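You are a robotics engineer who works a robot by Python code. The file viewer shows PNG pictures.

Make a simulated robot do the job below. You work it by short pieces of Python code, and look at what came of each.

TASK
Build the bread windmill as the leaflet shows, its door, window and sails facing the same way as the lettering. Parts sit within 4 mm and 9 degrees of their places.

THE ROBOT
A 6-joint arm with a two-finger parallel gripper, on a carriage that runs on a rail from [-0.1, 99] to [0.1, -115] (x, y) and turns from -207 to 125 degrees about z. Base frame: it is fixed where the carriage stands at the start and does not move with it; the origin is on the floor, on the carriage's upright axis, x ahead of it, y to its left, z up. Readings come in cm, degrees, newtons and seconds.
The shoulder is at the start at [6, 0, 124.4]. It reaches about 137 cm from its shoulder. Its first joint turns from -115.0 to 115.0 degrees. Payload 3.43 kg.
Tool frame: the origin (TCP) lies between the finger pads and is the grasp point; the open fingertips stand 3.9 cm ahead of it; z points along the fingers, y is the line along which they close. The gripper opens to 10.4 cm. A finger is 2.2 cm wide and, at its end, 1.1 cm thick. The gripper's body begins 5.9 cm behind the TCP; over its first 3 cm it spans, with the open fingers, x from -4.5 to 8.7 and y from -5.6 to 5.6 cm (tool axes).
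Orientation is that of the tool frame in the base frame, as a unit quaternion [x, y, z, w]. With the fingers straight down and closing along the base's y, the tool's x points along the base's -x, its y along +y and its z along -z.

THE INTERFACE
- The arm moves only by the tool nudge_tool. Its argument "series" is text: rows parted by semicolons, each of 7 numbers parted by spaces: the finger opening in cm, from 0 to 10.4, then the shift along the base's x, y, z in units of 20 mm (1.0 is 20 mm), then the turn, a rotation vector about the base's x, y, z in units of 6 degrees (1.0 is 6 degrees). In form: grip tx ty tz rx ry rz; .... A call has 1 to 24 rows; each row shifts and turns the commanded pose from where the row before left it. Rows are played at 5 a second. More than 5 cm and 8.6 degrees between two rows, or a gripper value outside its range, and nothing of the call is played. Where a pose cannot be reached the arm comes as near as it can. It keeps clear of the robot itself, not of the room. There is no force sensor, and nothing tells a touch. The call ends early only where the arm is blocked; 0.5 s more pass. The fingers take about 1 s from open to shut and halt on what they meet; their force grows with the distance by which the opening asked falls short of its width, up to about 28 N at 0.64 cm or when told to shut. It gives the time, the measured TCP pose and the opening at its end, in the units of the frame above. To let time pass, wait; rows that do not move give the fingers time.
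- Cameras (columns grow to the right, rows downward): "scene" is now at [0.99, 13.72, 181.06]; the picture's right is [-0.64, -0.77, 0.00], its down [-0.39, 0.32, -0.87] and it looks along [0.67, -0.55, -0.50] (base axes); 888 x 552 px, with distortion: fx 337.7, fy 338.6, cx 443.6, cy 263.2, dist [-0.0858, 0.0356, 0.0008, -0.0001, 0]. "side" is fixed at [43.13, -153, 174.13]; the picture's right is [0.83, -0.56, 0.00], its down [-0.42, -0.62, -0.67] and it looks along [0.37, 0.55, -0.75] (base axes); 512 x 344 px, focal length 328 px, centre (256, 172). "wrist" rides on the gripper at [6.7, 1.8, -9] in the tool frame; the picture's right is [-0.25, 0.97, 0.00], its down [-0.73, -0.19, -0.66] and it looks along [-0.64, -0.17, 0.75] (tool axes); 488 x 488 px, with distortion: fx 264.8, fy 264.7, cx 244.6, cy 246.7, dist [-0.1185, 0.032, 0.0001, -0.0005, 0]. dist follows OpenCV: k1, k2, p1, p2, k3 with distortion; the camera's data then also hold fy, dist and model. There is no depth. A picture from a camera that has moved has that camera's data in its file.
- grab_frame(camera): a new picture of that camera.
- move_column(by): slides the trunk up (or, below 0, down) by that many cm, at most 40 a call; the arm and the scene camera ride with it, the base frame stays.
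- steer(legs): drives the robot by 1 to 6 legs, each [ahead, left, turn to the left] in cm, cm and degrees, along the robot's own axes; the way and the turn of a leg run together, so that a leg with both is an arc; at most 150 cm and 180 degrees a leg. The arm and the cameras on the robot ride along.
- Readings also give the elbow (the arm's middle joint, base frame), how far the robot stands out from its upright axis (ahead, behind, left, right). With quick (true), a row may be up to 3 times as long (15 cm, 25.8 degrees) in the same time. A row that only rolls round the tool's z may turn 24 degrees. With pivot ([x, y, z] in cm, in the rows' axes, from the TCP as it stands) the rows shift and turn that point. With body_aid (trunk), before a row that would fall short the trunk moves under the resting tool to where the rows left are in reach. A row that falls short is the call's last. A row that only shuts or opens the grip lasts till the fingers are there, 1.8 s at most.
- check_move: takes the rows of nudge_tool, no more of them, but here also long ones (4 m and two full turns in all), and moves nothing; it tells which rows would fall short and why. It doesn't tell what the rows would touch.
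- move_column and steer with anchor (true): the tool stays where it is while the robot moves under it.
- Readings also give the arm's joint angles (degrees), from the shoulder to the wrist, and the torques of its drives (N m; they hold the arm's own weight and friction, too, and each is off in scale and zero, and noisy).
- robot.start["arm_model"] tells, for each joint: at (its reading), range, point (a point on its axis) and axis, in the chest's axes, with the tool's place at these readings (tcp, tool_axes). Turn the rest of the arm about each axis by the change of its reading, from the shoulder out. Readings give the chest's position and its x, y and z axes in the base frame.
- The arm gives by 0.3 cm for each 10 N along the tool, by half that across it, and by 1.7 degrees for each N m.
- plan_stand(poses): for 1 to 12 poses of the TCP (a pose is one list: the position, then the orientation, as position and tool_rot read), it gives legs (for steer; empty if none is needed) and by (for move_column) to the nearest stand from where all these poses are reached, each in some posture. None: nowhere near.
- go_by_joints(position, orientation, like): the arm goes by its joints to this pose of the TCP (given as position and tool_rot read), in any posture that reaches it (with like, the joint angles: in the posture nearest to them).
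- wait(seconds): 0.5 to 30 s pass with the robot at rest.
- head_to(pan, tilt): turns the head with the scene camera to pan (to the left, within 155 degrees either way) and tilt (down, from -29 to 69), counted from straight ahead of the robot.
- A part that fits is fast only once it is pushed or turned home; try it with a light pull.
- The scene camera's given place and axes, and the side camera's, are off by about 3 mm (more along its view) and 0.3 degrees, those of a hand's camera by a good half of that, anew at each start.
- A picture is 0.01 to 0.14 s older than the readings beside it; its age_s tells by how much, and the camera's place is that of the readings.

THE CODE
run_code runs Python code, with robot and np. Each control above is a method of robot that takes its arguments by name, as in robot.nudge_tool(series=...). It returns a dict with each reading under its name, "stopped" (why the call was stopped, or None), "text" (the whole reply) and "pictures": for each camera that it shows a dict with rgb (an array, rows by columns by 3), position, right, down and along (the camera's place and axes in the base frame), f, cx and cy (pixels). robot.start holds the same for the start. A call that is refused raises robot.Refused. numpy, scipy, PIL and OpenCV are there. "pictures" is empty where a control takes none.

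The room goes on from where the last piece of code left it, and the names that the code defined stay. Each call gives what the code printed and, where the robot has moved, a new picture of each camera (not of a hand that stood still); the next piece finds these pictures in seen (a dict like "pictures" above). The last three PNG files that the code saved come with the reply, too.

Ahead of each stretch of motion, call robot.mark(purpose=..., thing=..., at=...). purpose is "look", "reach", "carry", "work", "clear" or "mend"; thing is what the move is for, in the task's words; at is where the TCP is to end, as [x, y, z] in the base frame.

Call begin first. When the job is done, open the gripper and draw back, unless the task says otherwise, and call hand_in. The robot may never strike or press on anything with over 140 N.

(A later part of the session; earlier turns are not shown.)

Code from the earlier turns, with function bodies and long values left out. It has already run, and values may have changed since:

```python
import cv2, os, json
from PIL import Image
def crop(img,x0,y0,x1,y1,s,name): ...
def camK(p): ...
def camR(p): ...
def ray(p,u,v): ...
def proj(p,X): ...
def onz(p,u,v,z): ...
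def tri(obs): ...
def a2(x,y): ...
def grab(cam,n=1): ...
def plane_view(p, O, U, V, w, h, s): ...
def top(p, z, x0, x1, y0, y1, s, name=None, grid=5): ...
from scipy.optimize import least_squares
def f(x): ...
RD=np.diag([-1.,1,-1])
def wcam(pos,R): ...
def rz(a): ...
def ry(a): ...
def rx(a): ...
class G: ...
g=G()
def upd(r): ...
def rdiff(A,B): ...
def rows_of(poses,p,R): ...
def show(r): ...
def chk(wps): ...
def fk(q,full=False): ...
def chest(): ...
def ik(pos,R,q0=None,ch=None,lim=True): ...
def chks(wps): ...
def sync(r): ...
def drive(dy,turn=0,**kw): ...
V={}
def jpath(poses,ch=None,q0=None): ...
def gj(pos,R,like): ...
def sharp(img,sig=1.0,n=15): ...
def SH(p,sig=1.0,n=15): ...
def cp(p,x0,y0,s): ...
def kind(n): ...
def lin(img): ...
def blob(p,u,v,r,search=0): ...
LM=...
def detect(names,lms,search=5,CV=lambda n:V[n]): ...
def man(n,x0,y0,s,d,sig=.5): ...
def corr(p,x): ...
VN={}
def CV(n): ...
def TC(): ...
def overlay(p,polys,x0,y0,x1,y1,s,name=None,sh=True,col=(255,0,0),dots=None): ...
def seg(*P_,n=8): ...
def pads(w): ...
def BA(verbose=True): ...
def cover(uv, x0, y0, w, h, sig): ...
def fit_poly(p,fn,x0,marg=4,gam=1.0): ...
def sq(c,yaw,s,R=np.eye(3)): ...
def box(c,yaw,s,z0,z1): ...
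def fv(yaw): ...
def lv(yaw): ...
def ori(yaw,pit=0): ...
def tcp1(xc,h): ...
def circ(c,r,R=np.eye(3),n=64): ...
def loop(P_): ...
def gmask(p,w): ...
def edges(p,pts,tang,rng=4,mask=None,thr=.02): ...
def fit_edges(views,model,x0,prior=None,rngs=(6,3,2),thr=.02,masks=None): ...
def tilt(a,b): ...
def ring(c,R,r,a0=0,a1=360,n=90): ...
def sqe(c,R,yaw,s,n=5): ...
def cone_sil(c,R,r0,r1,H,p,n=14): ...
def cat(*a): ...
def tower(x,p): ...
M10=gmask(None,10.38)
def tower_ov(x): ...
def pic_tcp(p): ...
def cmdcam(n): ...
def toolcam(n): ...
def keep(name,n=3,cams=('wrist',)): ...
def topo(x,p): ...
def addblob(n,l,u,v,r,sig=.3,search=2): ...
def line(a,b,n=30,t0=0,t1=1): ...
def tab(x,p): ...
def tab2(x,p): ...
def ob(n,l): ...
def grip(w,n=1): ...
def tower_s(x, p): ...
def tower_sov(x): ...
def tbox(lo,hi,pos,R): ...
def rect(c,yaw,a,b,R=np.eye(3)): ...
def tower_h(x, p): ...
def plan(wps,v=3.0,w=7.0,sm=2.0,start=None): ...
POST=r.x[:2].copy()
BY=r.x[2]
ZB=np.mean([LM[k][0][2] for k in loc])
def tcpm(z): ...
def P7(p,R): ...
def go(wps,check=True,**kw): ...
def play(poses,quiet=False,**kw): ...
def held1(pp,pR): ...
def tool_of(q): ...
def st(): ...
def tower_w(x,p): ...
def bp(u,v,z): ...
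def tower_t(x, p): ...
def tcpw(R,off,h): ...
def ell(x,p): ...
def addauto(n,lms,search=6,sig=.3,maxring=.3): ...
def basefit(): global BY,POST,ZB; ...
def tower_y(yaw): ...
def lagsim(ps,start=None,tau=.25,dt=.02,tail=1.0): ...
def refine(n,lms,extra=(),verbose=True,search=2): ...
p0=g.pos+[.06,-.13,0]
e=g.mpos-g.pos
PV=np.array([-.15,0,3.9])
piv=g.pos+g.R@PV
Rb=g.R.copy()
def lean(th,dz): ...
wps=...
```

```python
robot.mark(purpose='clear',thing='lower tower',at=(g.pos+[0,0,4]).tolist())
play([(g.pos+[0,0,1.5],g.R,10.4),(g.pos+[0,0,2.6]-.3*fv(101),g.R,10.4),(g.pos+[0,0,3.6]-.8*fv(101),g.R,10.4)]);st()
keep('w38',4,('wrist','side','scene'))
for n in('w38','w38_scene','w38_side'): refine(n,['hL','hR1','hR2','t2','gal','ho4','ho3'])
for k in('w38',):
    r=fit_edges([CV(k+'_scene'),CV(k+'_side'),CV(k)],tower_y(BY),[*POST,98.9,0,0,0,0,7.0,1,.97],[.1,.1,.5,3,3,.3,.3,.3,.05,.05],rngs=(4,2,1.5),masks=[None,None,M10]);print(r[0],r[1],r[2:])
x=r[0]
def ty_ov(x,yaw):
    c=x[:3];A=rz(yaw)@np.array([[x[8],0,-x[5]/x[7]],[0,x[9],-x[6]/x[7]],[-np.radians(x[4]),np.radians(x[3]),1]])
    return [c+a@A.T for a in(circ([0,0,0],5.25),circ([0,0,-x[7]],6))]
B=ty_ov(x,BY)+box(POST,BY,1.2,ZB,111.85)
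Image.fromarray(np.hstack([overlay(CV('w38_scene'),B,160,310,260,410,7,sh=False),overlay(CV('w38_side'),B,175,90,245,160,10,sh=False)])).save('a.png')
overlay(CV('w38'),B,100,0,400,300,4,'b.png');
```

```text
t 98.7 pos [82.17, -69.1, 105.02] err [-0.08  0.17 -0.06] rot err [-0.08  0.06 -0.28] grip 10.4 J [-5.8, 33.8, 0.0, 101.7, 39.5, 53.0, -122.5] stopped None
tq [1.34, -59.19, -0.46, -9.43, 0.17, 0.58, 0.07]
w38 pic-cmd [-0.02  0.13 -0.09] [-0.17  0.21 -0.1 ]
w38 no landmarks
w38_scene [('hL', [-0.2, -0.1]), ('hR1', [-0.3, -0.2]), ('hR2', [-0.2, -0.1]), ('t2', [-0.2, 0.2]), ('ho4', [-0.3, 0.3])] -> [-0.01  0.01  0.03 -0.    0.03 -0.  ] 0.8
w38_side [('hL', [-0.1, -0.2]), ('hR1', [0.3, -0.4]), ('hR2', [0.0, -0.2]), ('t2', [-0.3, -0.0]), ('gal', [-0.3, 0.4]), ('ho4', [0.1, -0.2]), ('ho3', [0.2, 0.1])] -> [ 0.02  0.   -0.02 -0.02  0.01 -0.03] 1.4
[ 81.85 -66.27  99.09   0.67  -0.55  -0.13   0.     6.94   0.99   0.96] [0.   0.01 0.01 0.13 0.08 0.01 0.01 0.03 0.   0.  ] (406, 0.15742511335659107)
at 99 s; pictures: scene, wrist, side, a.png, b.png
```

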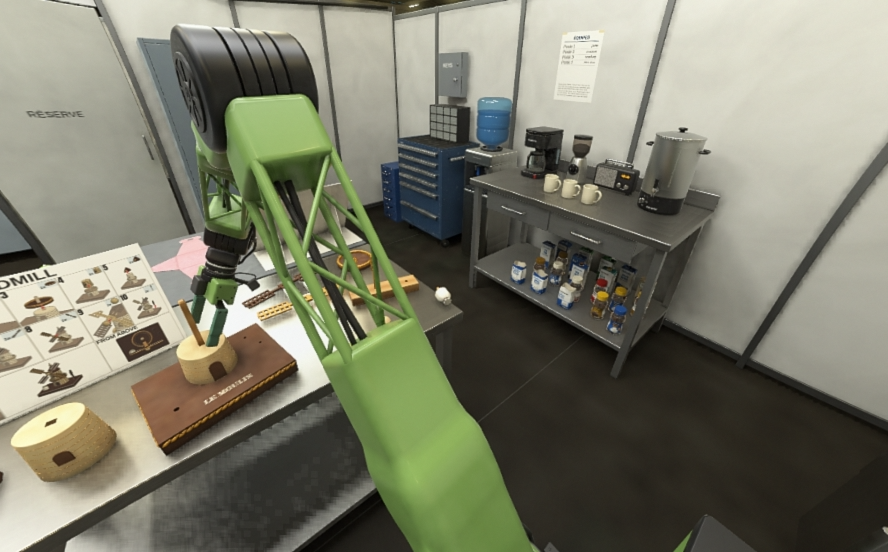

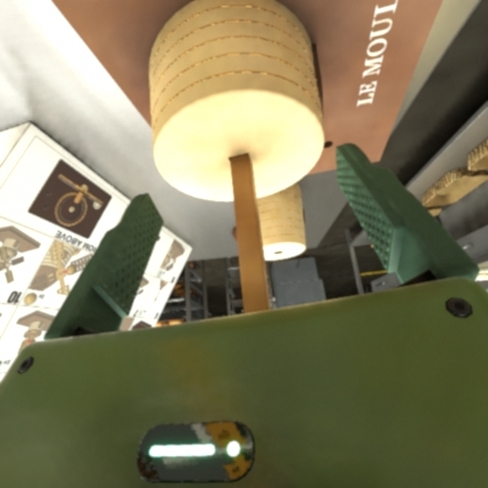

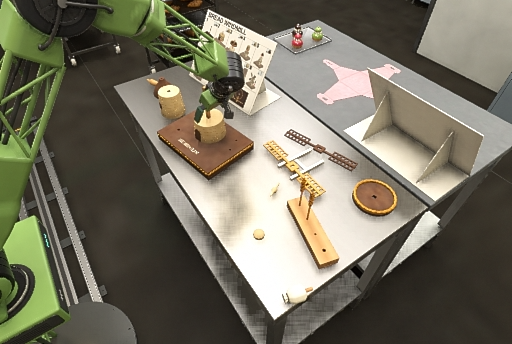

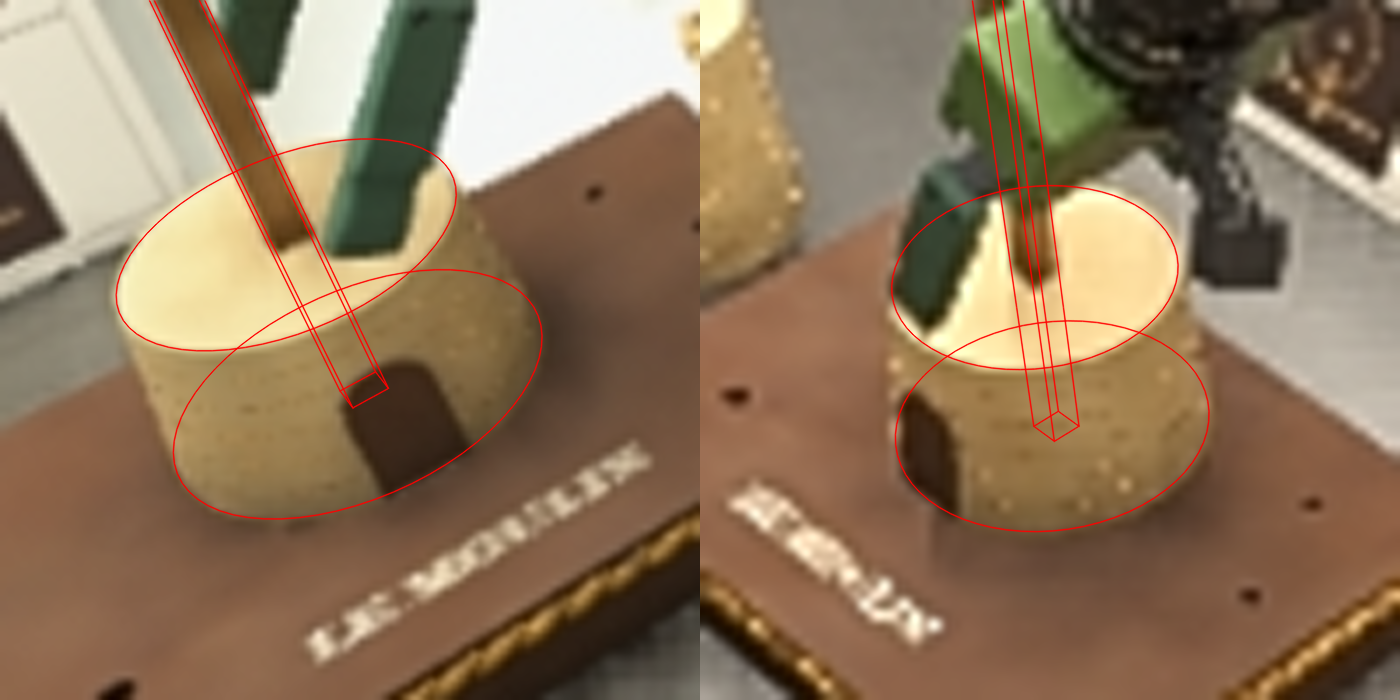

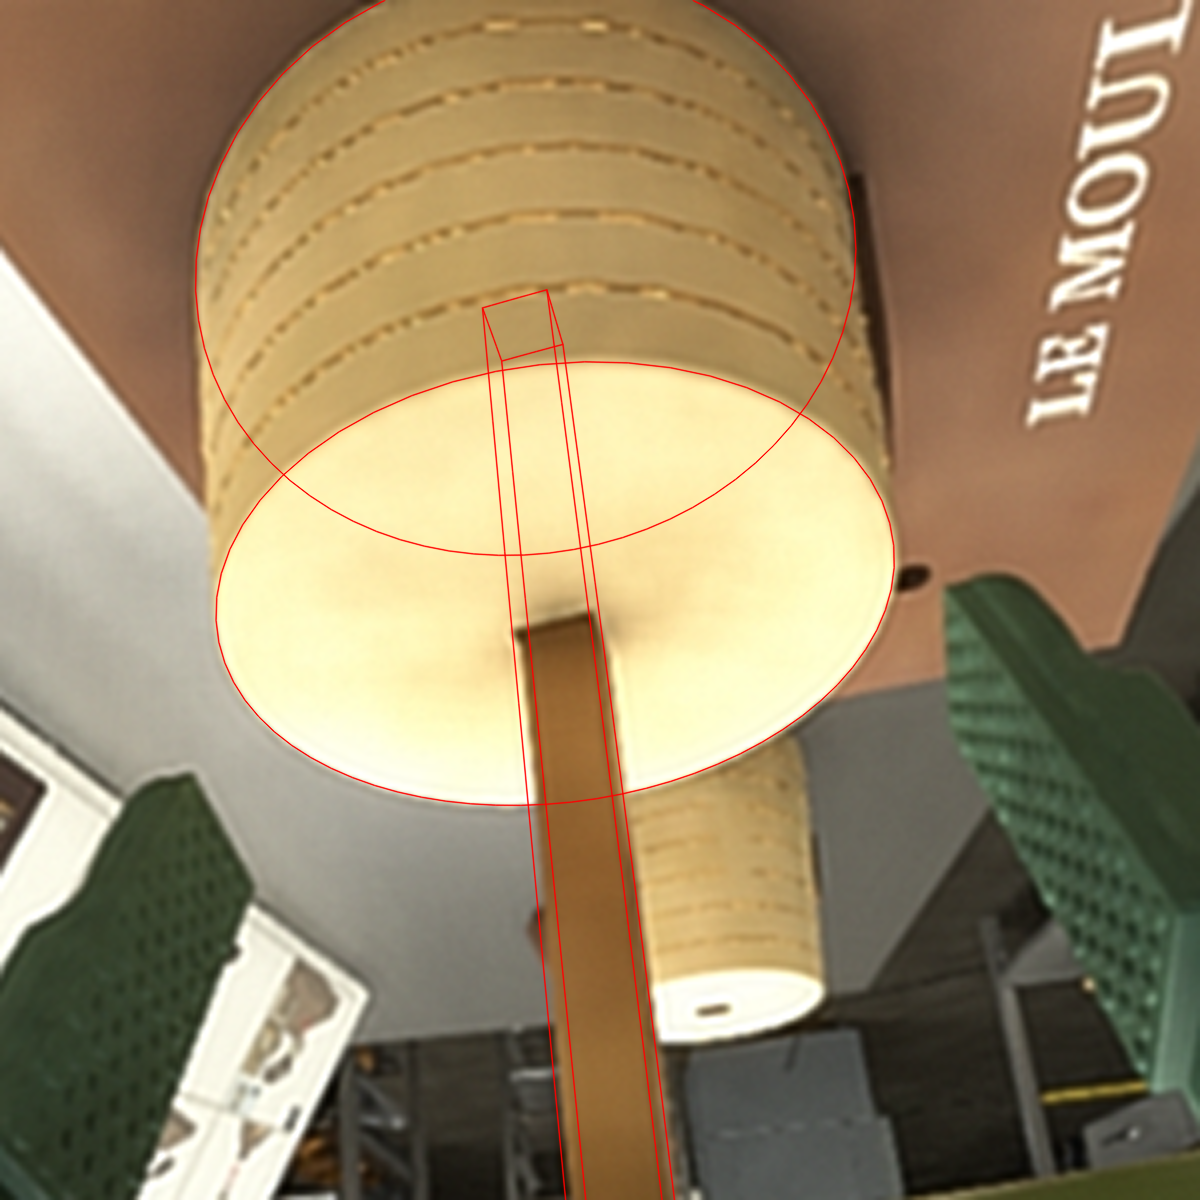

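```python
ZT=87.9
Gc=LM['gal'][0];print(Gc)
ims=[top(SH(CV(n),1.0 if kind(n)=='wrist' else .6,10),Gc[2],Gc[0]-10,Gc[0]+10,Gc[1]-10,Gc[1]+10,24,None,0) for n in('w19','w20','w5','w38_side','w38_scene','w7')]
for im in ims:
    for r_ in(6,7): cv2.circle(im,(240,240),int(r_*24),(255,0,0),1)
Image.fromarray(np.vstack([np.hstack(ims[:3]),np.hstack(ims[3:])])).save('a.png')
for n in('w19','w20','w21','w38_side'): print(n,fit_poly(CV(n),lambda x:sq([x[0],x[1],Gc[2]],x[2],x[3]),[Gc[0],Gc[1],5,1.3],gam=2.2,marg=3))
```

```text
[ 111.71 -120.91   89.08]
w19 (array([ 111.9 , -120.94,    6.87,    1.33,    0.84]), 0.008668123638023046)
w20 (array([ 111.75, -120.93,    5.17,    1.33,    0.91]), 0.008749752521586636)
w21 (array([ 111.75, -120.88,    3.43,    1.32,    0.91]), 0.007523097277422175)
w38_side (array([ 111.87, -120.93,    9.41,    1.19,   -0.18]), 0.029010305797459522)
at 99 s; pictures: a.png
```

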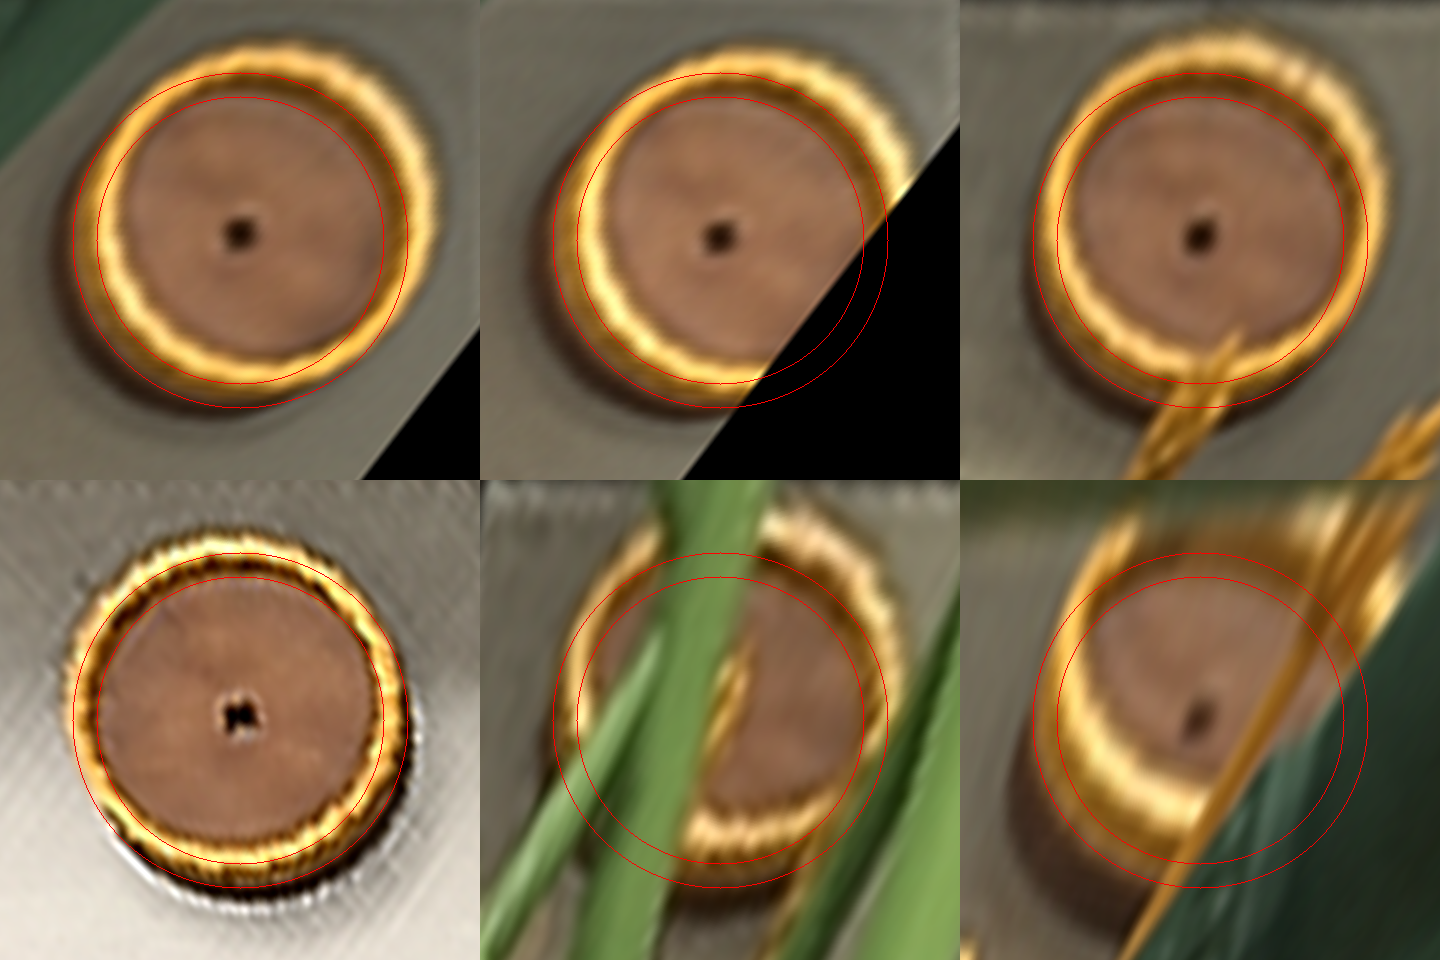

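```python
GY=5.0;Rg=ori(GY+90,0)
gp=np.r_[Gc[:2],0]-6.5*fv(GY)
robot.mark(purpose='reach',thing='gallery',at=[gp[0],gp[1],93.2])
wps=[([84,-77,109],ori(100,20),10.4),([98,-101,111],Rg,4.0,3.8),(gp+[0,1.5,103],Rg,3.2,3.8),(gp+[0,0,97.5],Rg,3.2,2)]
go(wps,sm=2);st()
keep('g1',4,('wrist','side','scene'))
q=refine('g1',['gal','gs','hR1','hR2'])
fx=fit_poly(q,lambda x:sq([x[0],x[1],Gc[2]],x[2],x[3]),[Gc[0],Gc[1],5,1.3],gam=2.2);print(fx)
overlay(q,[circ(Gc+[0,0,z],r_) for z,r_ in((0,6),(1.2,6),(1.2,7),(-1.2,7))],0,30,330,330,4,'a.png');
```

```text
t 103.3 pos [105.25, -121.21, 97.57] err [0.01 0.27 0.07] rot err [ 0.08  0.08 -0.06] grip 3.21 J [18.5, 57.0, 0.0, 55.0, 0.0, 67.9, -114.0] stopped None
tq [0.33, -81.3, -0.45, -11.11, -0.36, 0.02, 0.1]
g1 pic-cmd [-0.1   0.25  0.15] [ 0.03  0.15 -0.09]
g1 [('gal', [1.5, -1.7])] -> [ 0.08 -0.09  0.   -0.07 -0.06 -0.04] 0.3
(array([ 111.82, -120.89,   31.69,    1.22,    1.73]), 0.049376253172852255)
at 103 s; pictures: scene, wrist, side, a.png
```

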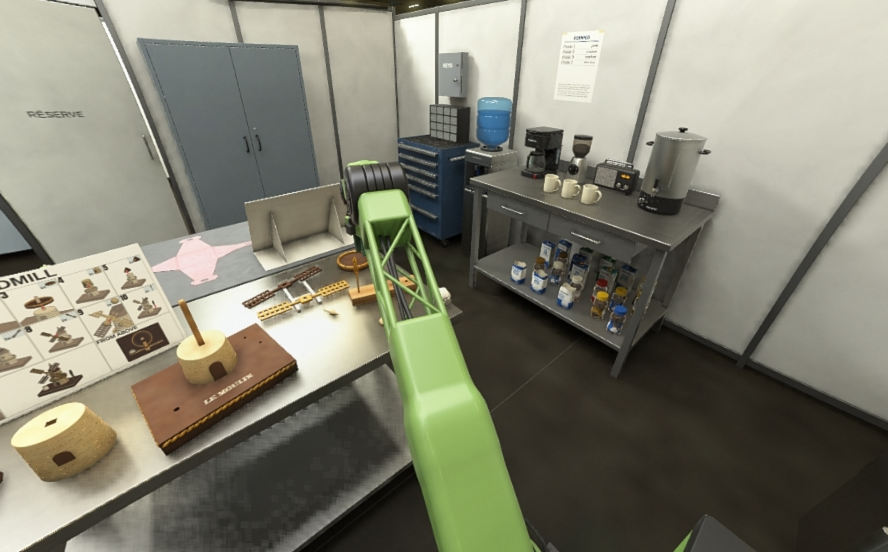

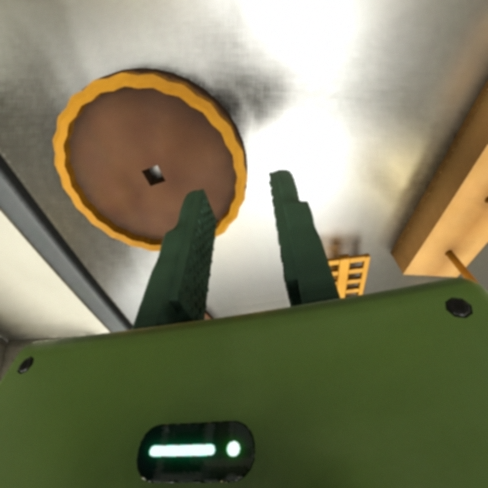

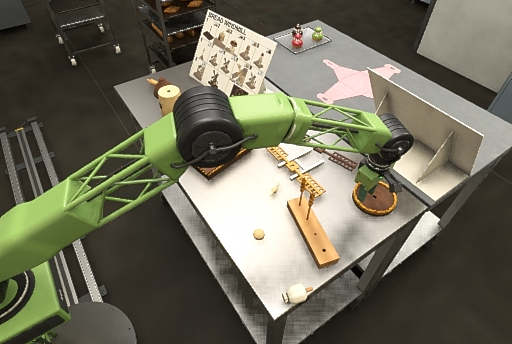

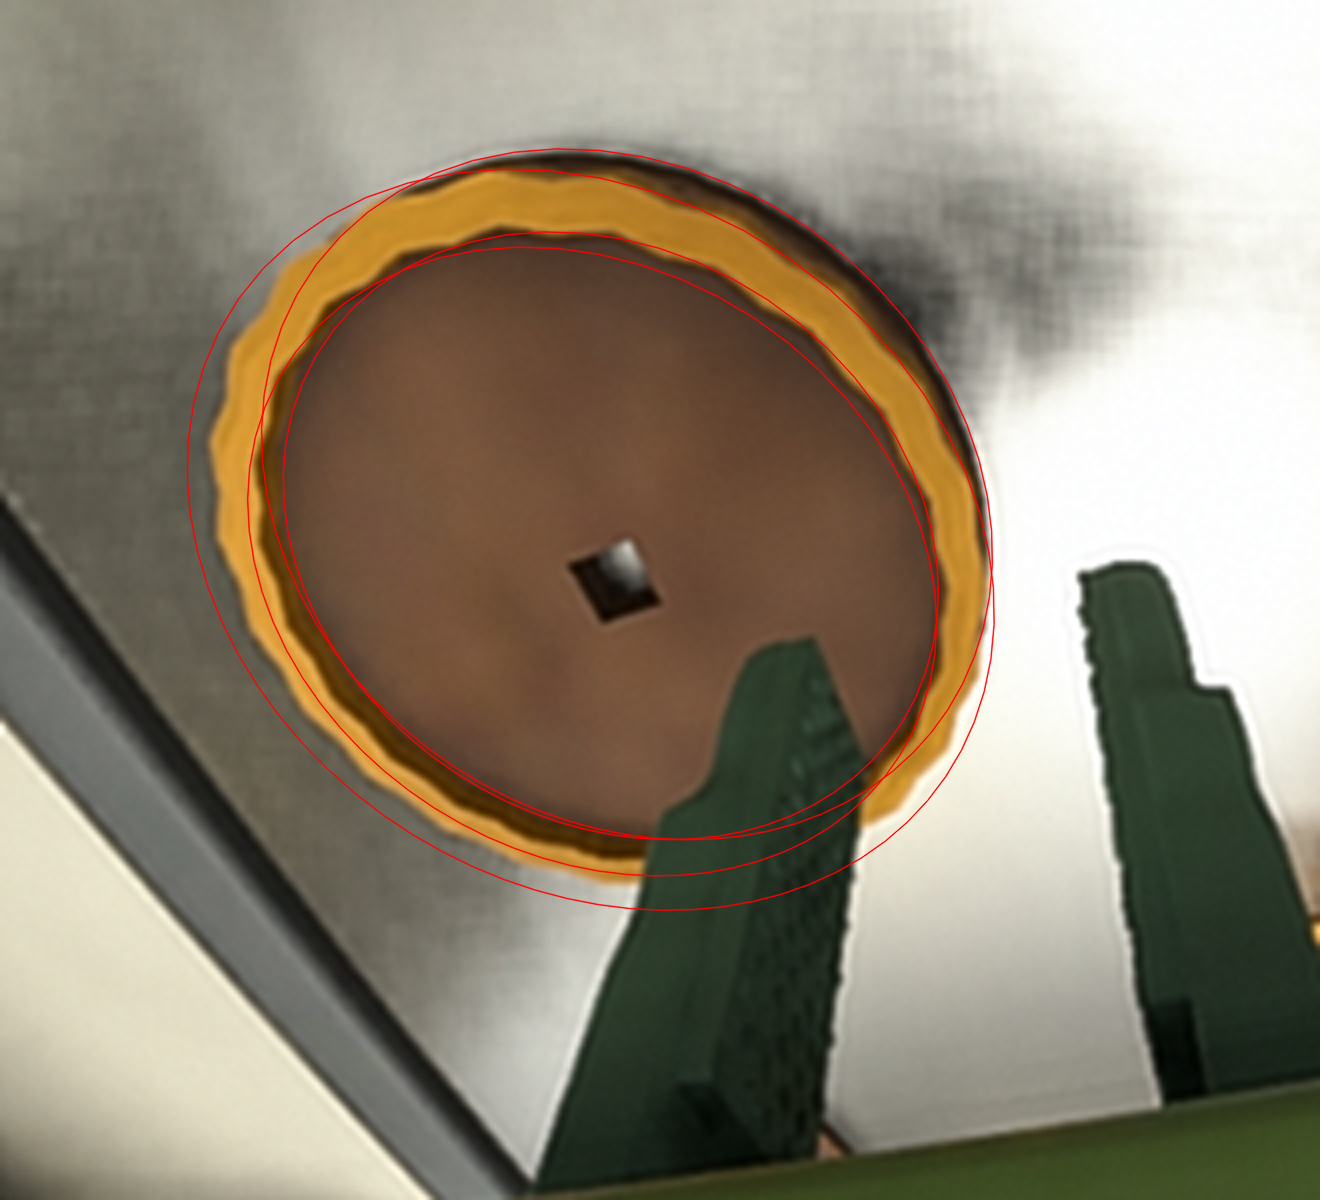

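```python
VN.pop('g1',None);q=CV('g1');cg=cp(q,0,30,4)
def sqfit(P_):
    P_=np.array(P_);c=P_.mean(0);d=P_-c;a=np.degrees(np.arctan2(d[:,1],d[:,0]))-45
    return c,np.degrees(np.angle(np.exp(4j*np.radians(a)).mean()))/4,np.linalg.norm(d,axis=1).mean()*2**.5
H=[(566,562),(632,537),(664,603),(607,625)]
print(sqfit([onz(*cg(*h_),Gc[2]) for h_ in H]))
def sqm(z): return lambda x,p: sqe(np.array([x[0],x[1],z]),np.eye(3),x[2],x[3],7)
print(fit_edges([q],sqm(Gc[2]),[111.8,-120.9,5,1.3],[1,1,10,.1],rngs=(2,1.5),thr=.005))
hc=np.mean([cg(*h_)[1:] for h_ in H],0)
print(tri([(q,*hc),(CV('w20'),21.43,259.26),(CV('w5'),669.5/3-.5,806.5/3-.5)]))
im=V['g1']['rgb'].astype(int);m=((im[...,0]>170)&(im[...,0]-im[...,2]>110)).astype(np.uint8);m[:,260:]=0
cs,hi=cv2.findContours(m,cv2.RETR_CCOMP,cv2.CHAIN_APPROX_NONE);c=max(cs,key=len)[:,0]
ys,xs=np.nonzero(m)
for z in(89.6,89.8,90.0,90.2,90.4):
    P_=np.array([onz(q,x,y,z) for x,y in zip(xs[::3],ys[::3])]);r=least_squares(lambda x:np.hypot(P_[:,0]-x[0],P_[:,1]-x[1])-x[2],[111.8,-120.9,6.5]);rr=r.fun+r.x[2];print(z,r.x,np.percentile(rr,[3,97]))
im=top(SH(q),89.95,103,121,-130,-112,60,None,1);Image.fromarray(im).save('a.png')
```

```text
(array([ 111.73, -120.91,   89.08]), np.float64(8.632252672992136), np.float64(1.3524999575023093))
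(array([ 111.79, -120.89,    7.24,    1.34]), array([0.01, 0.01, 1.57, 0.01]), 28, 0.02964610693683868)
(array([ 111.72, -120.91,   89.12]), [0.03, 0.06, 0.08])
89.6 [ 111.9  -120.77    6.56] [6.24 6.88]
89.8 [ 111.81 -120.86    6.49] [6.17 6.8 ]
90.0 [ 111.72 -120.95    6.41] [6.1  6.72]
90.2 [ 111.62 -121.03    6.34] [6.03 6.64]
90.4 [ 111.53 -121.12    6.26] [5.96 6.56]
at 103 s; pictures: a.png
```

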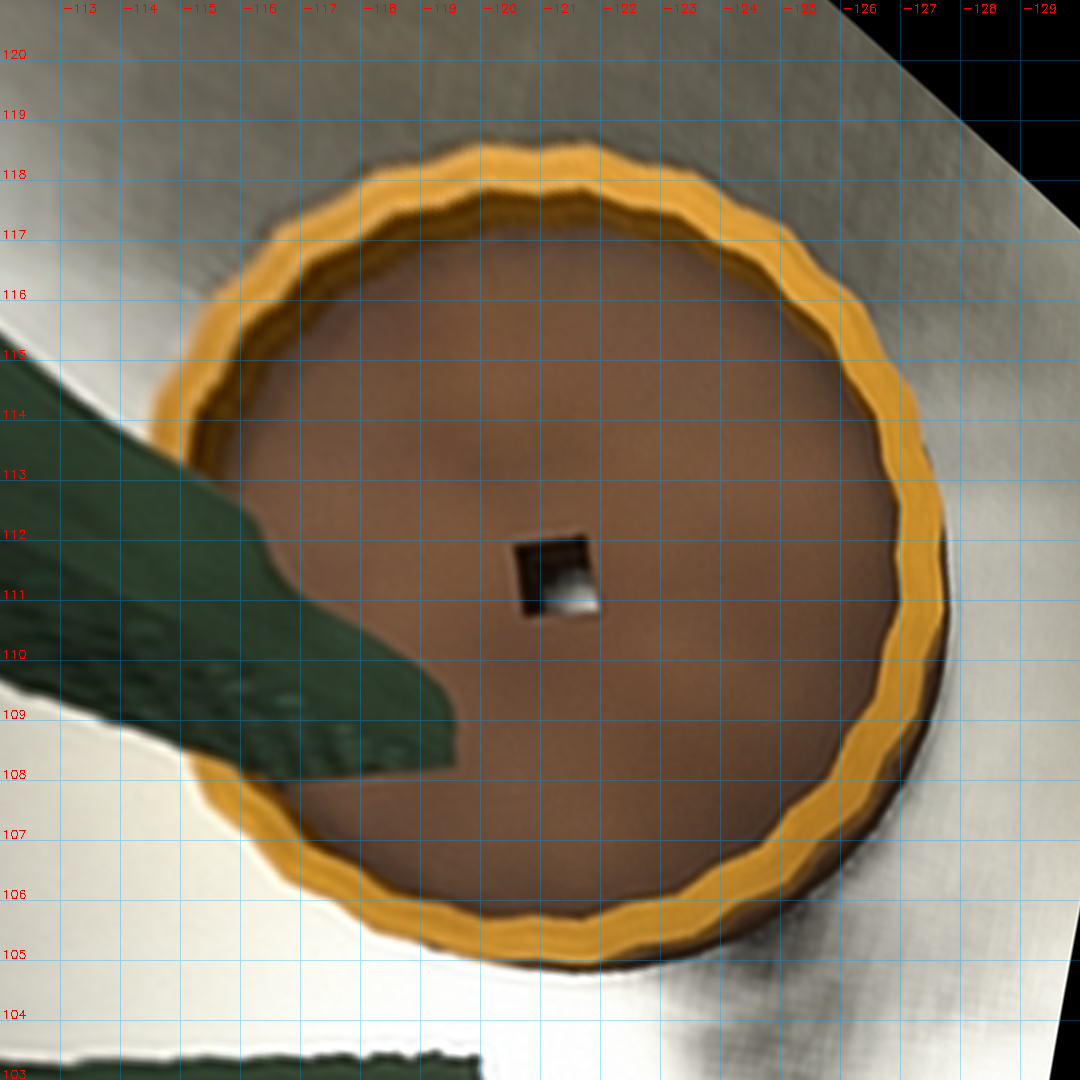

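```python
GY=7.2;Rg=ori(GY+90,0)
gc=np.array([111.84,-121.15,89.0]);gp=gc-6.4*fv(GY)
go([(gp+[0,0,5.6],Rg,2.4,1.2),(gp+[0,0,4.03],Rg,2.4,.5)],sm=1);st()
grip(.42,3);st()
keep('g2',4)
print(fit_edges([toolcam('g2')],sqm(4.0),[0,-6.4,0,1.3],[1,1,10,.1],rngs=(4,2,1.5),thr=.005))
overlay(toolcam('g2'),[circ([0,-6.4,z],r_) for z,r_ in((4,6.05),(3.08,6.05),(3.08,6.8))],0,30,330,330,4,'a.png');
```

```text
t 105.3 pos [105.51, -121.67, 93.05] err [0.02 0.28 0.02] rot err [0.15 0.17 0.02] grip 2.43 J [18.7, 59.2, 0.0, 55.7, 0.0, 65.2, -116.4] stopped None
tq [1.48, -82.93, -0.24, -11.4, -0.18, 0.08, 0.14]
t 106.5 pos [105.51, -121.67, 93.05] err [0.02 0.28 0.02] rot err [0.15 0.17 0.02] grip 0.41 J [18.7, 59.2, 0.0, 55.7, 0.0, 65.2, -116.4] stopped None
tq [2.03, -82.11, -0.15, -11.76, -0.48, 0.15, 0.11]
g2 pic-cmd [0.07 0.16 0.01] [ 0.02  0.39 -0.17]
(array([-0.14, -6.44, -0.04,  1.34]), array([0.01, 0.01, 1.34, 0.01]), 28, 0.03274751708516217)
at 107 s; pictures: scene, wrist, side, a.png
```

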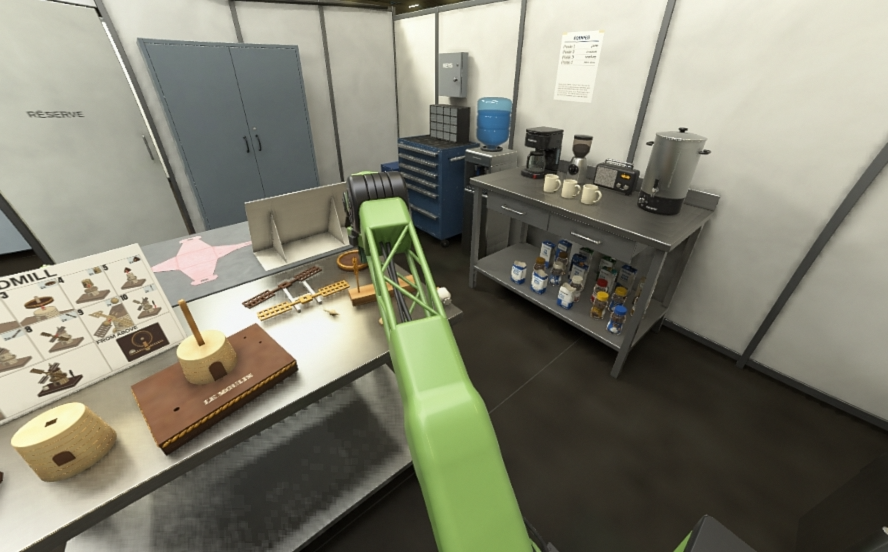

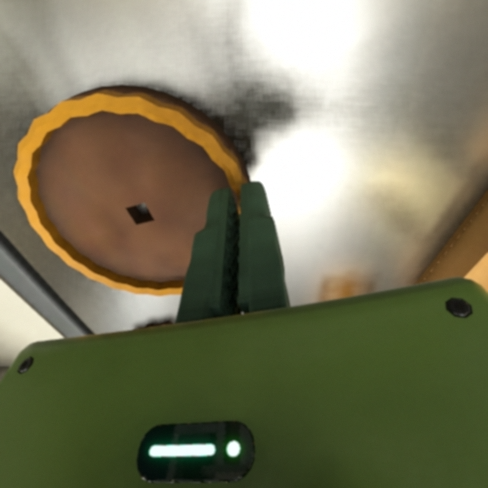

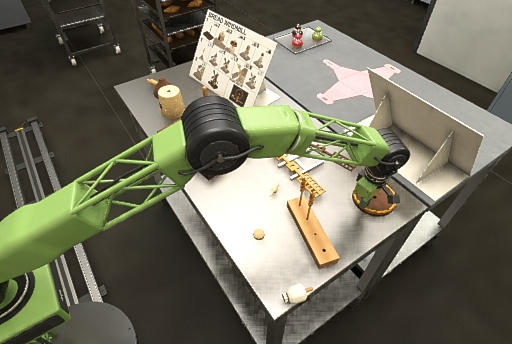

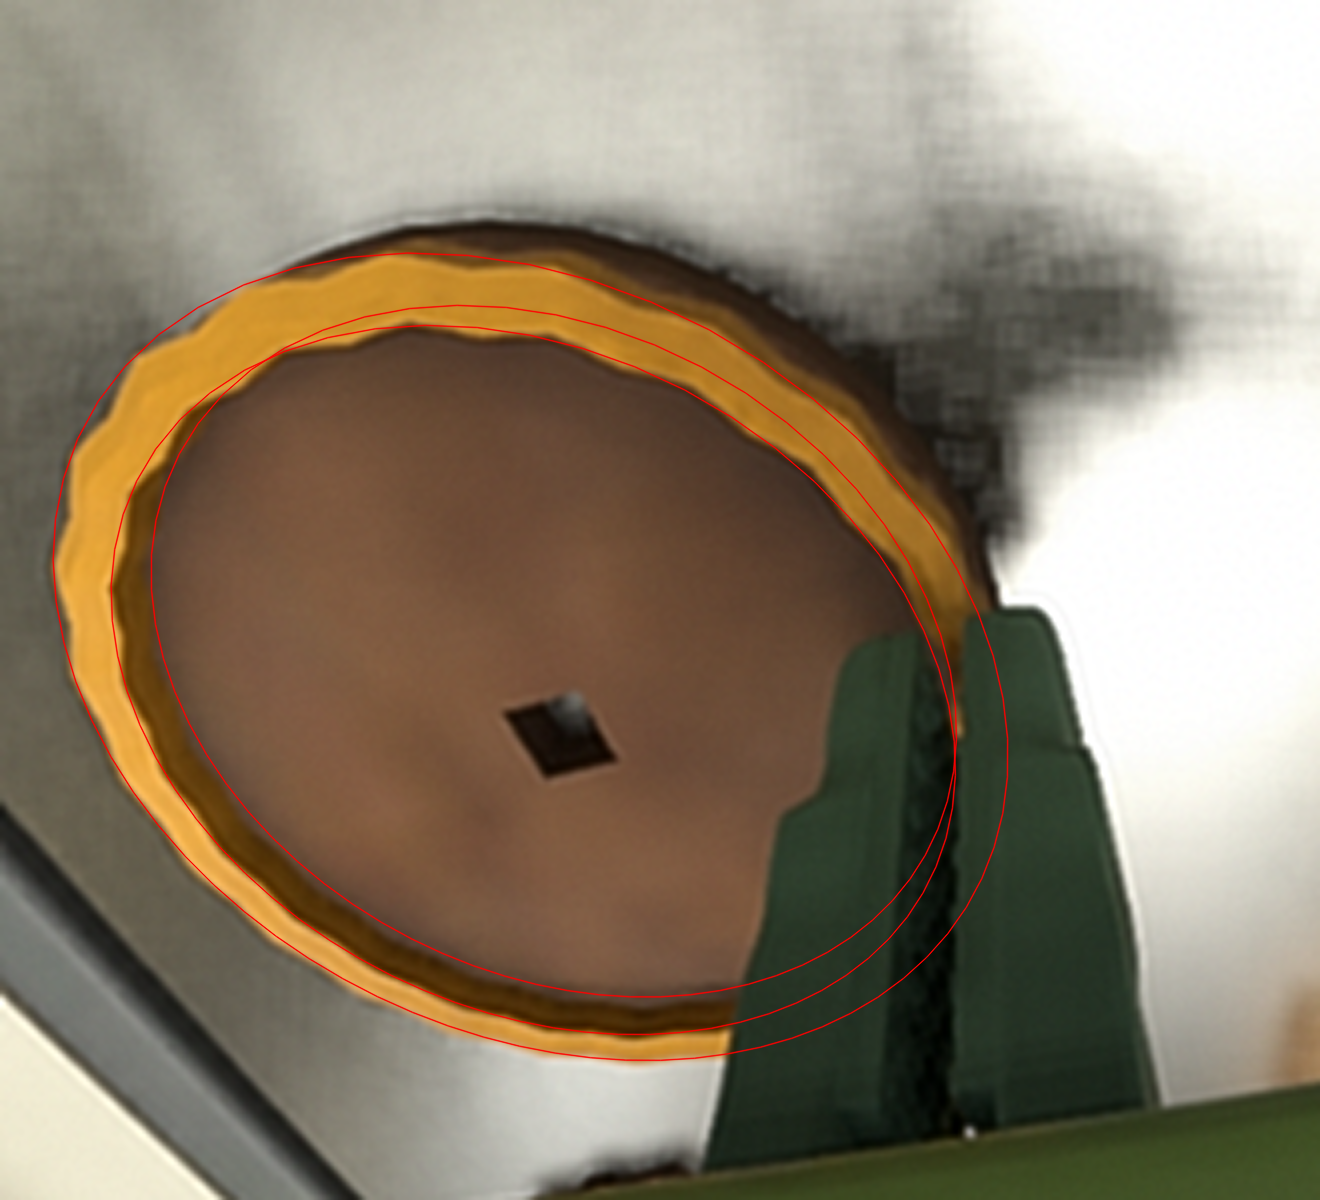

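```python
for n in('w5','w4','w15','w18','s0','w5_scene','w20_scene','leaf1_scene','c0'):
    p=CV(n);e=edges(p,*line([72,-132.6,ZT],[122,-132.6,ZT],80),4 if kind(n)=='wrist' else 3,M10 if kind(n)=='wrist' else None,.01)
    P_=np.array([onz(p,*a[1],ZT) for a in e])
    if len(P_)>8:
        r=least_squares(lambda x:P_[:,1]-x[0]-x[1]*(P_[:,0]-108),[-132.5,0],loss='cauchy',f_scale=.05)
        print(n,len(P_),r.x.round(3),'dy/dz',((-132.5-p['position'][1])/(ZT-p['position'][2])).round(2),np.median(np.abs(r.fun)).round(3))
top(CV('s0'),ZT,58,130,-142,-100,18,'a.png',2)
p=CV('c0')
print('coffee table feet',onz(p,661,343,0),onz(p,538,268,0))
def horiz(phi,roll=0,pit=0):
    # fingers along heading phi, tool +y up
    return rz(phi)@ry(pit)@rx(roll)@np.array([[0,0,1.],[1,0,0],[0,1,0]])
for phi in(45,52):
  for hd in(-20,-25):
    ch=(np.array([0,-87,98.5]),rz(hd));c=np.array([109.9,-130,88.5])
    print(phi,hd,ik(c-9.35*fv(phi),horiz(phi),[15,60,0,80,-80,-80,0],ch),ik(c-9.35*fv(phi),horiz(phi),[15,60,0,80,80,80,-100],ch))
  ch=(np.array([0,-87,98.5]),rz(-5))
  for z in(113,99.7): print(' post',ik(np.r_[POST,z]-9.35*fv(phi+3.7),horiz(phi+3.7),[0,30,0,120,80,80,-100],ch),ik(np.r_[POST,z]-9.35*fv(phi+3.7),horiz(phi+3.7),[0,30,0,120,-80,-80,0],ch))
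```

```text
w5 55 [-133.02   -0.  ] dy/dz 1.02 0.019
w4 18 [-132.97    0.  ] dy/dz 1.64 0.327
w15 11 [-132.87    0.  ] dy/dz 1.72 0.074
w18 11 [-132.94   -0.01] dy/dz 1.89 0.015
s0 78 [-133.12   -0.  ] dy/dz -0.24 0.019
w5_scene 67 [-132.95   -0.  ] dy/dz 1.04 0.096
w20_scene 64 [-133.01    0.  ] dy/dz 0.89 0.157
leaf1_scene 66 [-133.01   -0.  ] dy/dz 1.08 0.072
c0 71 [-132.44    0.05] dy/dz 1.57 0.424
coffee table feet [  38.71 -240.47    0.  ] [ 171.45 -257.49    0.  ]
45 -20 (array([ 17.25,  71.12,   0.  ,  61.82, -84.71, -84.33, 136.8 ]), 4.447103504210723e-06) (array([ 17.26,  71.12,   0.  ,  61.81,  95.29,  84.34, -43.19]), 2.0041351511538726e-06)
45 -25 (array([ 11.97,  71.01,   0.  ,  62.13, -84.49, -84.15, 136.58]), 4.420156815386728e-06) (array([ 11.98,  71.01,   0.  ,  62.12,  95.51,  84.15, -43.41]), 1.9784399072512147e-06)
 post (array([ -3.05,  29.97,   0.  , 134.09, 128.25,  79.97, -77.55]), 1.3407886394657816e-06) (array([ -3.05,  29.97,   0.  , 134.1 , -51.75, -79.97, 102.45]), 2.3939509059750535e-06)
 post (array([ -3.05,  43.15,   0.  , 136.39, 129.35,  89.71, -89.65]), 1.501921408877042e-06) (array([ -3.05,  43.15,   0.  , 136.4 , -50.65, -89.71,  90.35]), 2.0391988614013233e-06)
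52 -20 (array([ 17.4 ,  74.61,   0.  ,  52.17, -89.64, -89.52, 143.21]), 5.415448115279439e-06) (array([ 17.4 ,  74.61,   0.  ,  52.16,  90.36,  89.52, -36.78]), 2.9160928836237263e-06)
52 -25 (array([ 12.13,  74.47,   0.  ,  52.55, -89.48, -89.3 , 142.97]), 5.367911745131187e-06) (array([ 12.13,  74.47,   0.  ,  52.54,  90.52,  89.31, -37.02]), 2.8729763784006143e-06)
 post (array([ -0.9 ,  31.15,   0.  , 130.34, 118.89,  80.81, -73.86]), 1.0179322525415168e-06) (array([ -0.9 ,  31.15,   0.  , 130.34, -61.11, -80.81, 106.13]), 2.5820101392500882e-06)
 post (array([ -0.9 ,  43.58,   0.  , 132.54, 120.14,  88.05, -86.65]), 1.1177167888911852e-06) (array([ -0.9 ,  43.58,   0.  , 132.54, -59.86, -88.05,  93.35]), 2.1146214638184397e-06)
at 107 s; pictures: a.png
```

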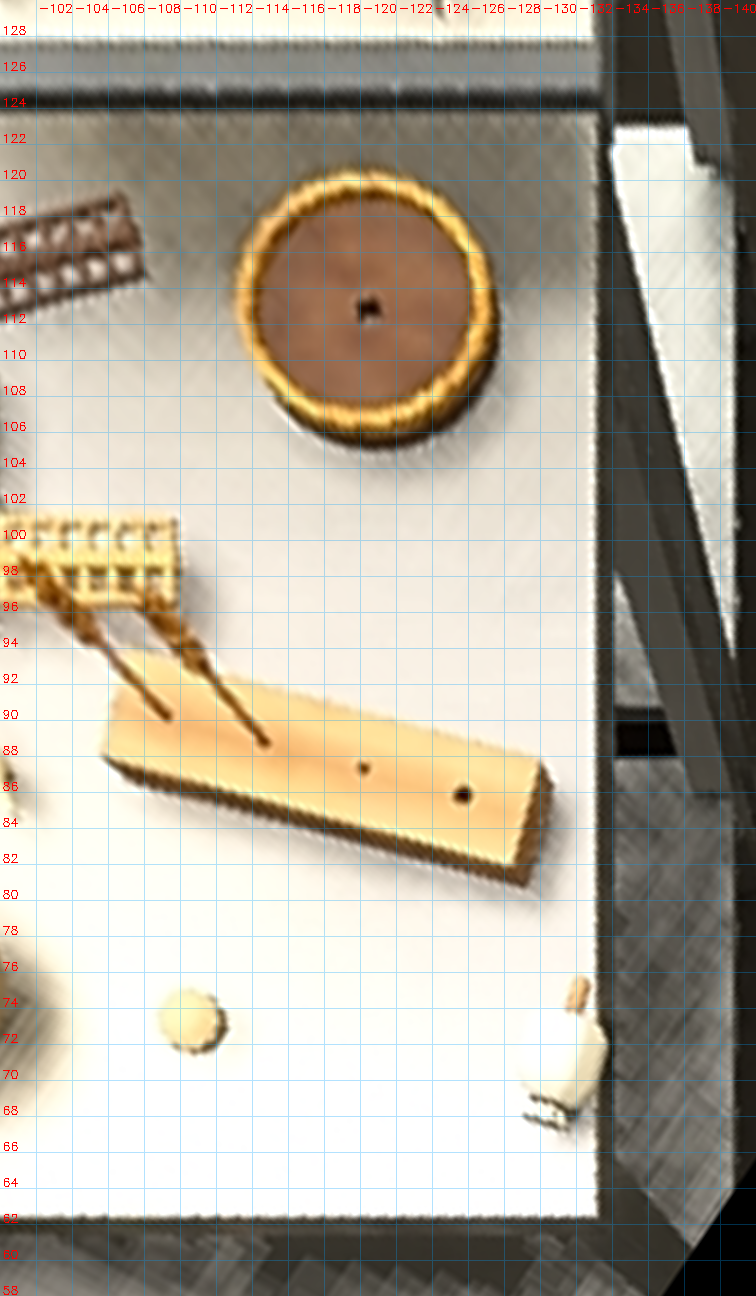

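```python
OFF=np.array([0,.22,.05])
gc=np.array([111.76,-120.9,0])-OFF*[1,1,0];d=np.array([-.2,-.98,0]);d/=np.linalg.norm(d)
Rq=ori(np.degrees(np.arctan2(-d[1],-d[0])),0)
s0=gc-8.5*d;L=(130.2-120.9)/.98
e0=gc+(L-7.3)*d
robot.mark(purpose='work',thing='gallery',at=[e0[0],e0[1],92.1])
wps=[(g.pos+[0,0,3.6],None,2.0,1.8),(s0+[-1.5,-1,97.2],Rq,6.0,2.5),(s0+[0,0,95.5],Rq,6.0,1.5),(s0+[0,0,92.15],Rq,6.0,1.0),(s0+[0,0,92.1],Rq,6,.05)]
go(wps,sm=1.5);st()
keep('g3',3)
go([(g.pos+d*1.5,None,None,.6),(e0+[0,0,92.1],None,None,1.0)],sm=2);st()
keep('g4',4,('wrist','side','scene'))
q=CV('g4');X=np.r_[(gc+L*d+OFF)[:2],89.1]
fx=fit_edges([q],sqm(89.1),[X[0],X[1],7,1.33],[1,1,10,.1],rngs=(6,3,2,1.5),thr=.005);print(fx)
overlay(q,[loop(sq([*fx[0][:2],89.1],*fx[0][2:])),circ([*fx[0][:2],87.9],6.9),seg([95,-133.05,ZT],[125,-133.05,ZT])],60,0,420,260,3.5,'a.png');
```

```text
t 109.6 pos [113.51, -112.7, 92.17] err [0.05 0.09 0.07] rot err [-0.07  0.09 -0.16] grip 6.03 J [12.8, 66.2, 0.0, 40.0, -0.1, 73.9, -91.7] stopped None
tq [1.03, -87.13, -0.38, -11.11, -0.29, -0.03, 0.09]
g3 pic-cmd [ 0.13  0.08 -0.01] [-0.02  0.32 -0.11]
t 112.9 pos [111.28, -123.16, 92.05] err [-0.04  0.11 -0.05] rot err [-0.06  0.25 -0.16] grip 6.03 J [18.3, 67.6, 0.0, 36.7, -0.1, 75.9, -97.2] stopped None
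tq [1.64, -87.61, 0.56, -12.04, -0.36, -0.06, 0.16]
g4 pic-cmd [ 0.11  0.08 -0.09] [ 0.08  0.32 -0.21]
(array([ 109.78, -130.24,    6.91,    1.15]), array([0.01, 0.  , 1.01, 0.01]), 28, 0.1136443692986354)
at 113 s; pictures: scene, wrist, side, a.png
```

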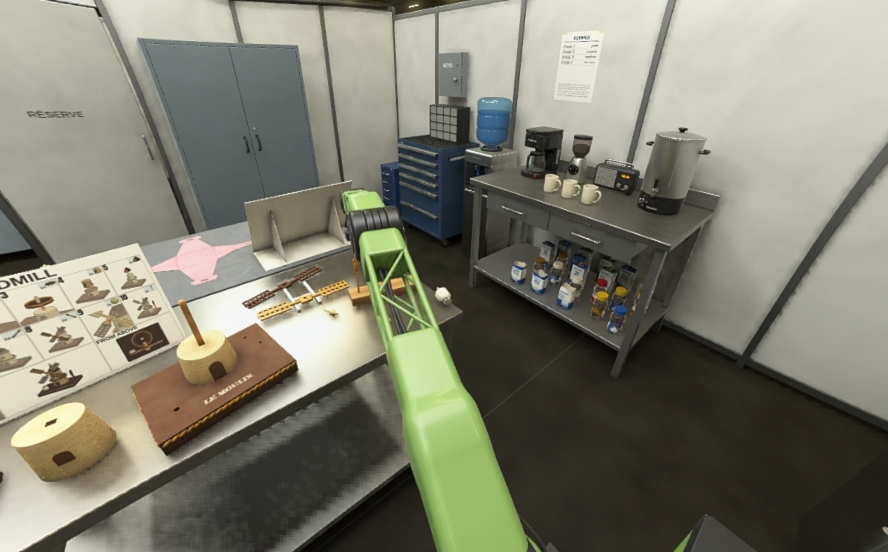

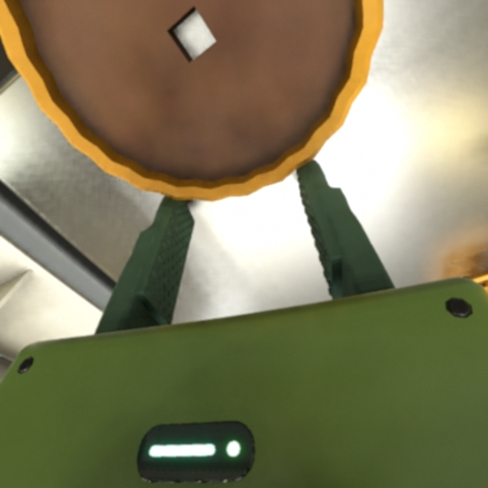

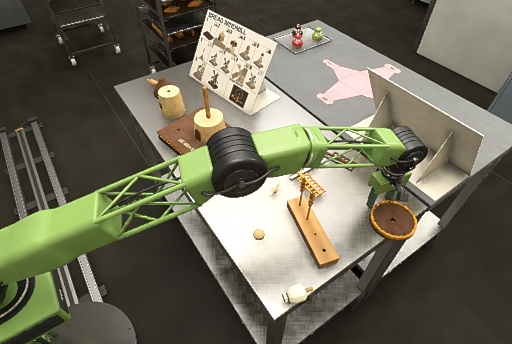

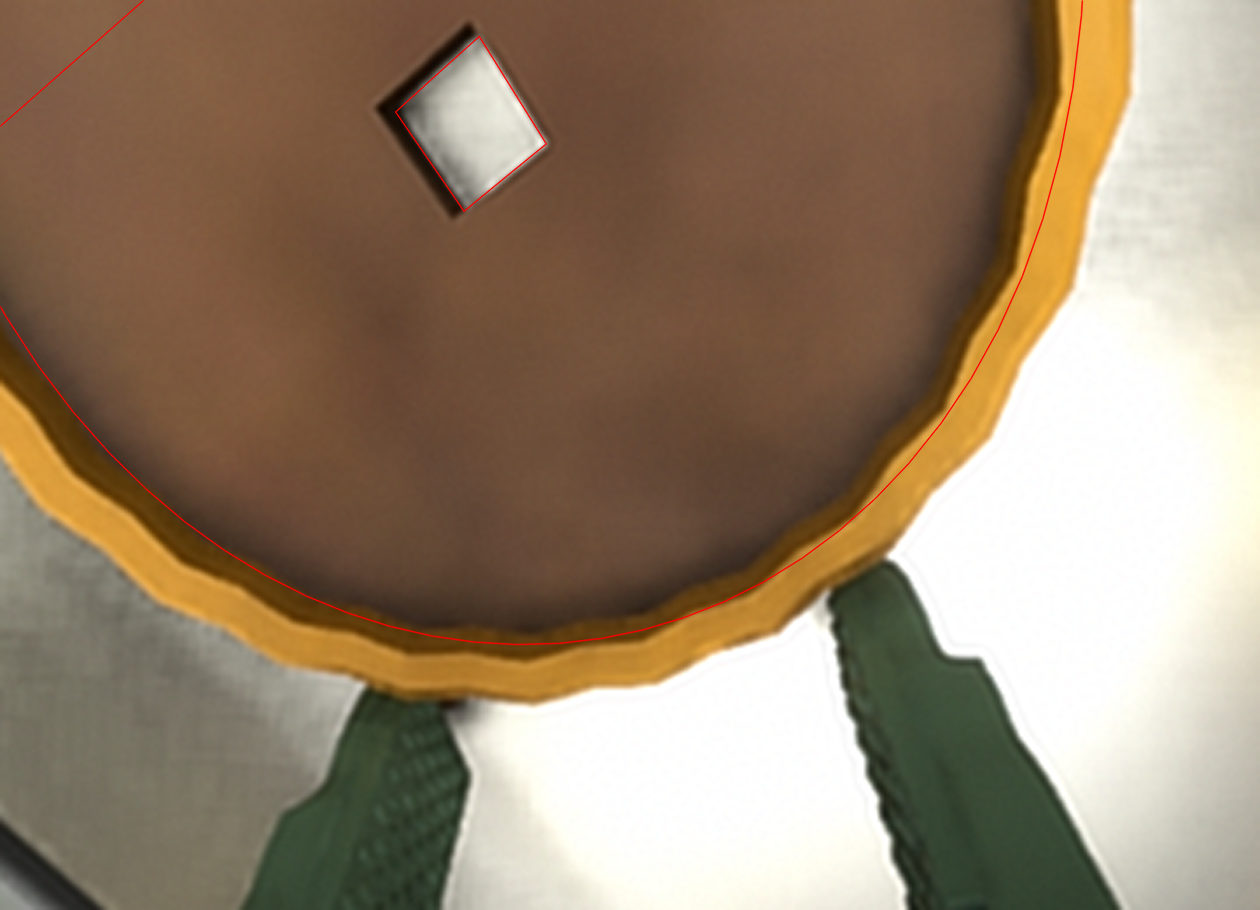

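```python
cg=cp(q,60,0,3.5)
G2,GY,s_=sqfit([onz(*cg(*h_),89.1) for h_ in[(472,22),(375,104),(453,220),(547,144)]]);print(G2,GY,s_)
PHI=52.;Rh=horiz(PHI)
def gtcp(r,z=88.5): return np.array([G2[0],G2[1],z])-(r+3.9)*fv(PHI)
robot.mark(purpose='reach',thing='gallery',at=gtcp(5.4).tolist())
go([(g.pos-d*.8+[0,0,1],None,None,1.0),(g.pos+[-1.5,0,8],None,4.0,2.5)],sm=1.5)
r=robot.steer(legs=[[0,0,-22]]);sync(r);print(r['text'])
keep('g5',3,('wrist','side','scene'))
wps=[(gtcp(13,94),rz(PHI)@ry(-60)@RD@rz(50),4.0),(gtcp(10,88.55),Rh,3.6)]
ps=plan(wps);print(jpath(ps)[::3]);print(jpath(ps)[-1])
print(jpath(plan([(gtcp(10,88.55),Rh,3.6)]))[::3])
```

```text
[ 109.85 -130.3    89.1 ] 5.958749682391215 1.3078612444454893
t 114.9 pos [109.61, -123.17, 100.13] err [-0.21  0.1   0.03] rot err [-0.07  0.09 -0.16] grip 3.97 J [18.6, 63.3, 0.0, 36.9, -0.1, 79.9, -97.5] stopped None
time: 116.7
position: [88.2, -161.55, 100.17]
tool_rot: [-0.472, 0.882, 0.0, -0.002]
grip_width: 3.97
joint angles: [18.6, 63.3, 0.0, 36.9, -0.1, 79.9, -97.5]
joint torques: [1.69, -85.17, -0.43, -11.79, -0.33, 0.17, 0.12]
elbow: [53.66, -131.03, 125.53]
trunk travel left (down, up): [-59.8, 39.2]
robot x, y, heading: [0.15, -86.85, -22.6]
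stands out: [116.0, 92.8, 198.0, 52.4]
chest position: [0.03, -86.88, 98.25]
chest axes: [[0.9234, -0.3839, -0.0001], [0.3839, 0.9234, 0.0], [0.0001, 0.0, 1.0]]
head pan, tilt: [-39.4, 29.9]
g5 pic-cmd [ 0.04 -0.04 -0.09] [0.22 0.09 0.1 ]
[[ 18.56  63.73  35.92   1.01  81.12 -96.53   0.  ]
 [ 18.59  66.71  31.56  14.26  88.45 -86.12   0.  ]
 [ 18.6   67.57  34.37  29.88  88.75 -75.2    0.  ]
 [ 18.25  66.72  43.02  46.33  83.6  -68.18   0.  ]
 [ 17.5   66.51  51.39  62.82  79.5  -63.76   0.  ]
 [ 17.67  70.48  50.05  73.39  85.95 -51.69   0.  ]
 [ 17.47  73.76  50.9   84.92  90.48 -39.98   0.  ]]
[ 17.29  74.61  51.75  88.88  91.53 -36.38   0.  ]
[[ 18.57  64.07  35.15   0.72  81.96 -96.53   0.  ]
 [ 18.76  74.91  12.    11.79 104.49 -83.76   0.  ]
 [ 19.22  78.12   9.61  26.92 110.34 -67.53   1.29]
 [ 19.57  80.99   9.61  43.64 111.68 -50.77   1.24]
 [ 19.46  81.54  16.52  59.02 107.55 -38.69   0.  ]
 [ 18.81  76.6   37.68  72.79  97.68 -37.88   0.  ]
 [ 17.47  74.74  50.62  87.39  91.97 -36.48   0.  ]]
at 117 s; pictures: scene, wrist, side
```

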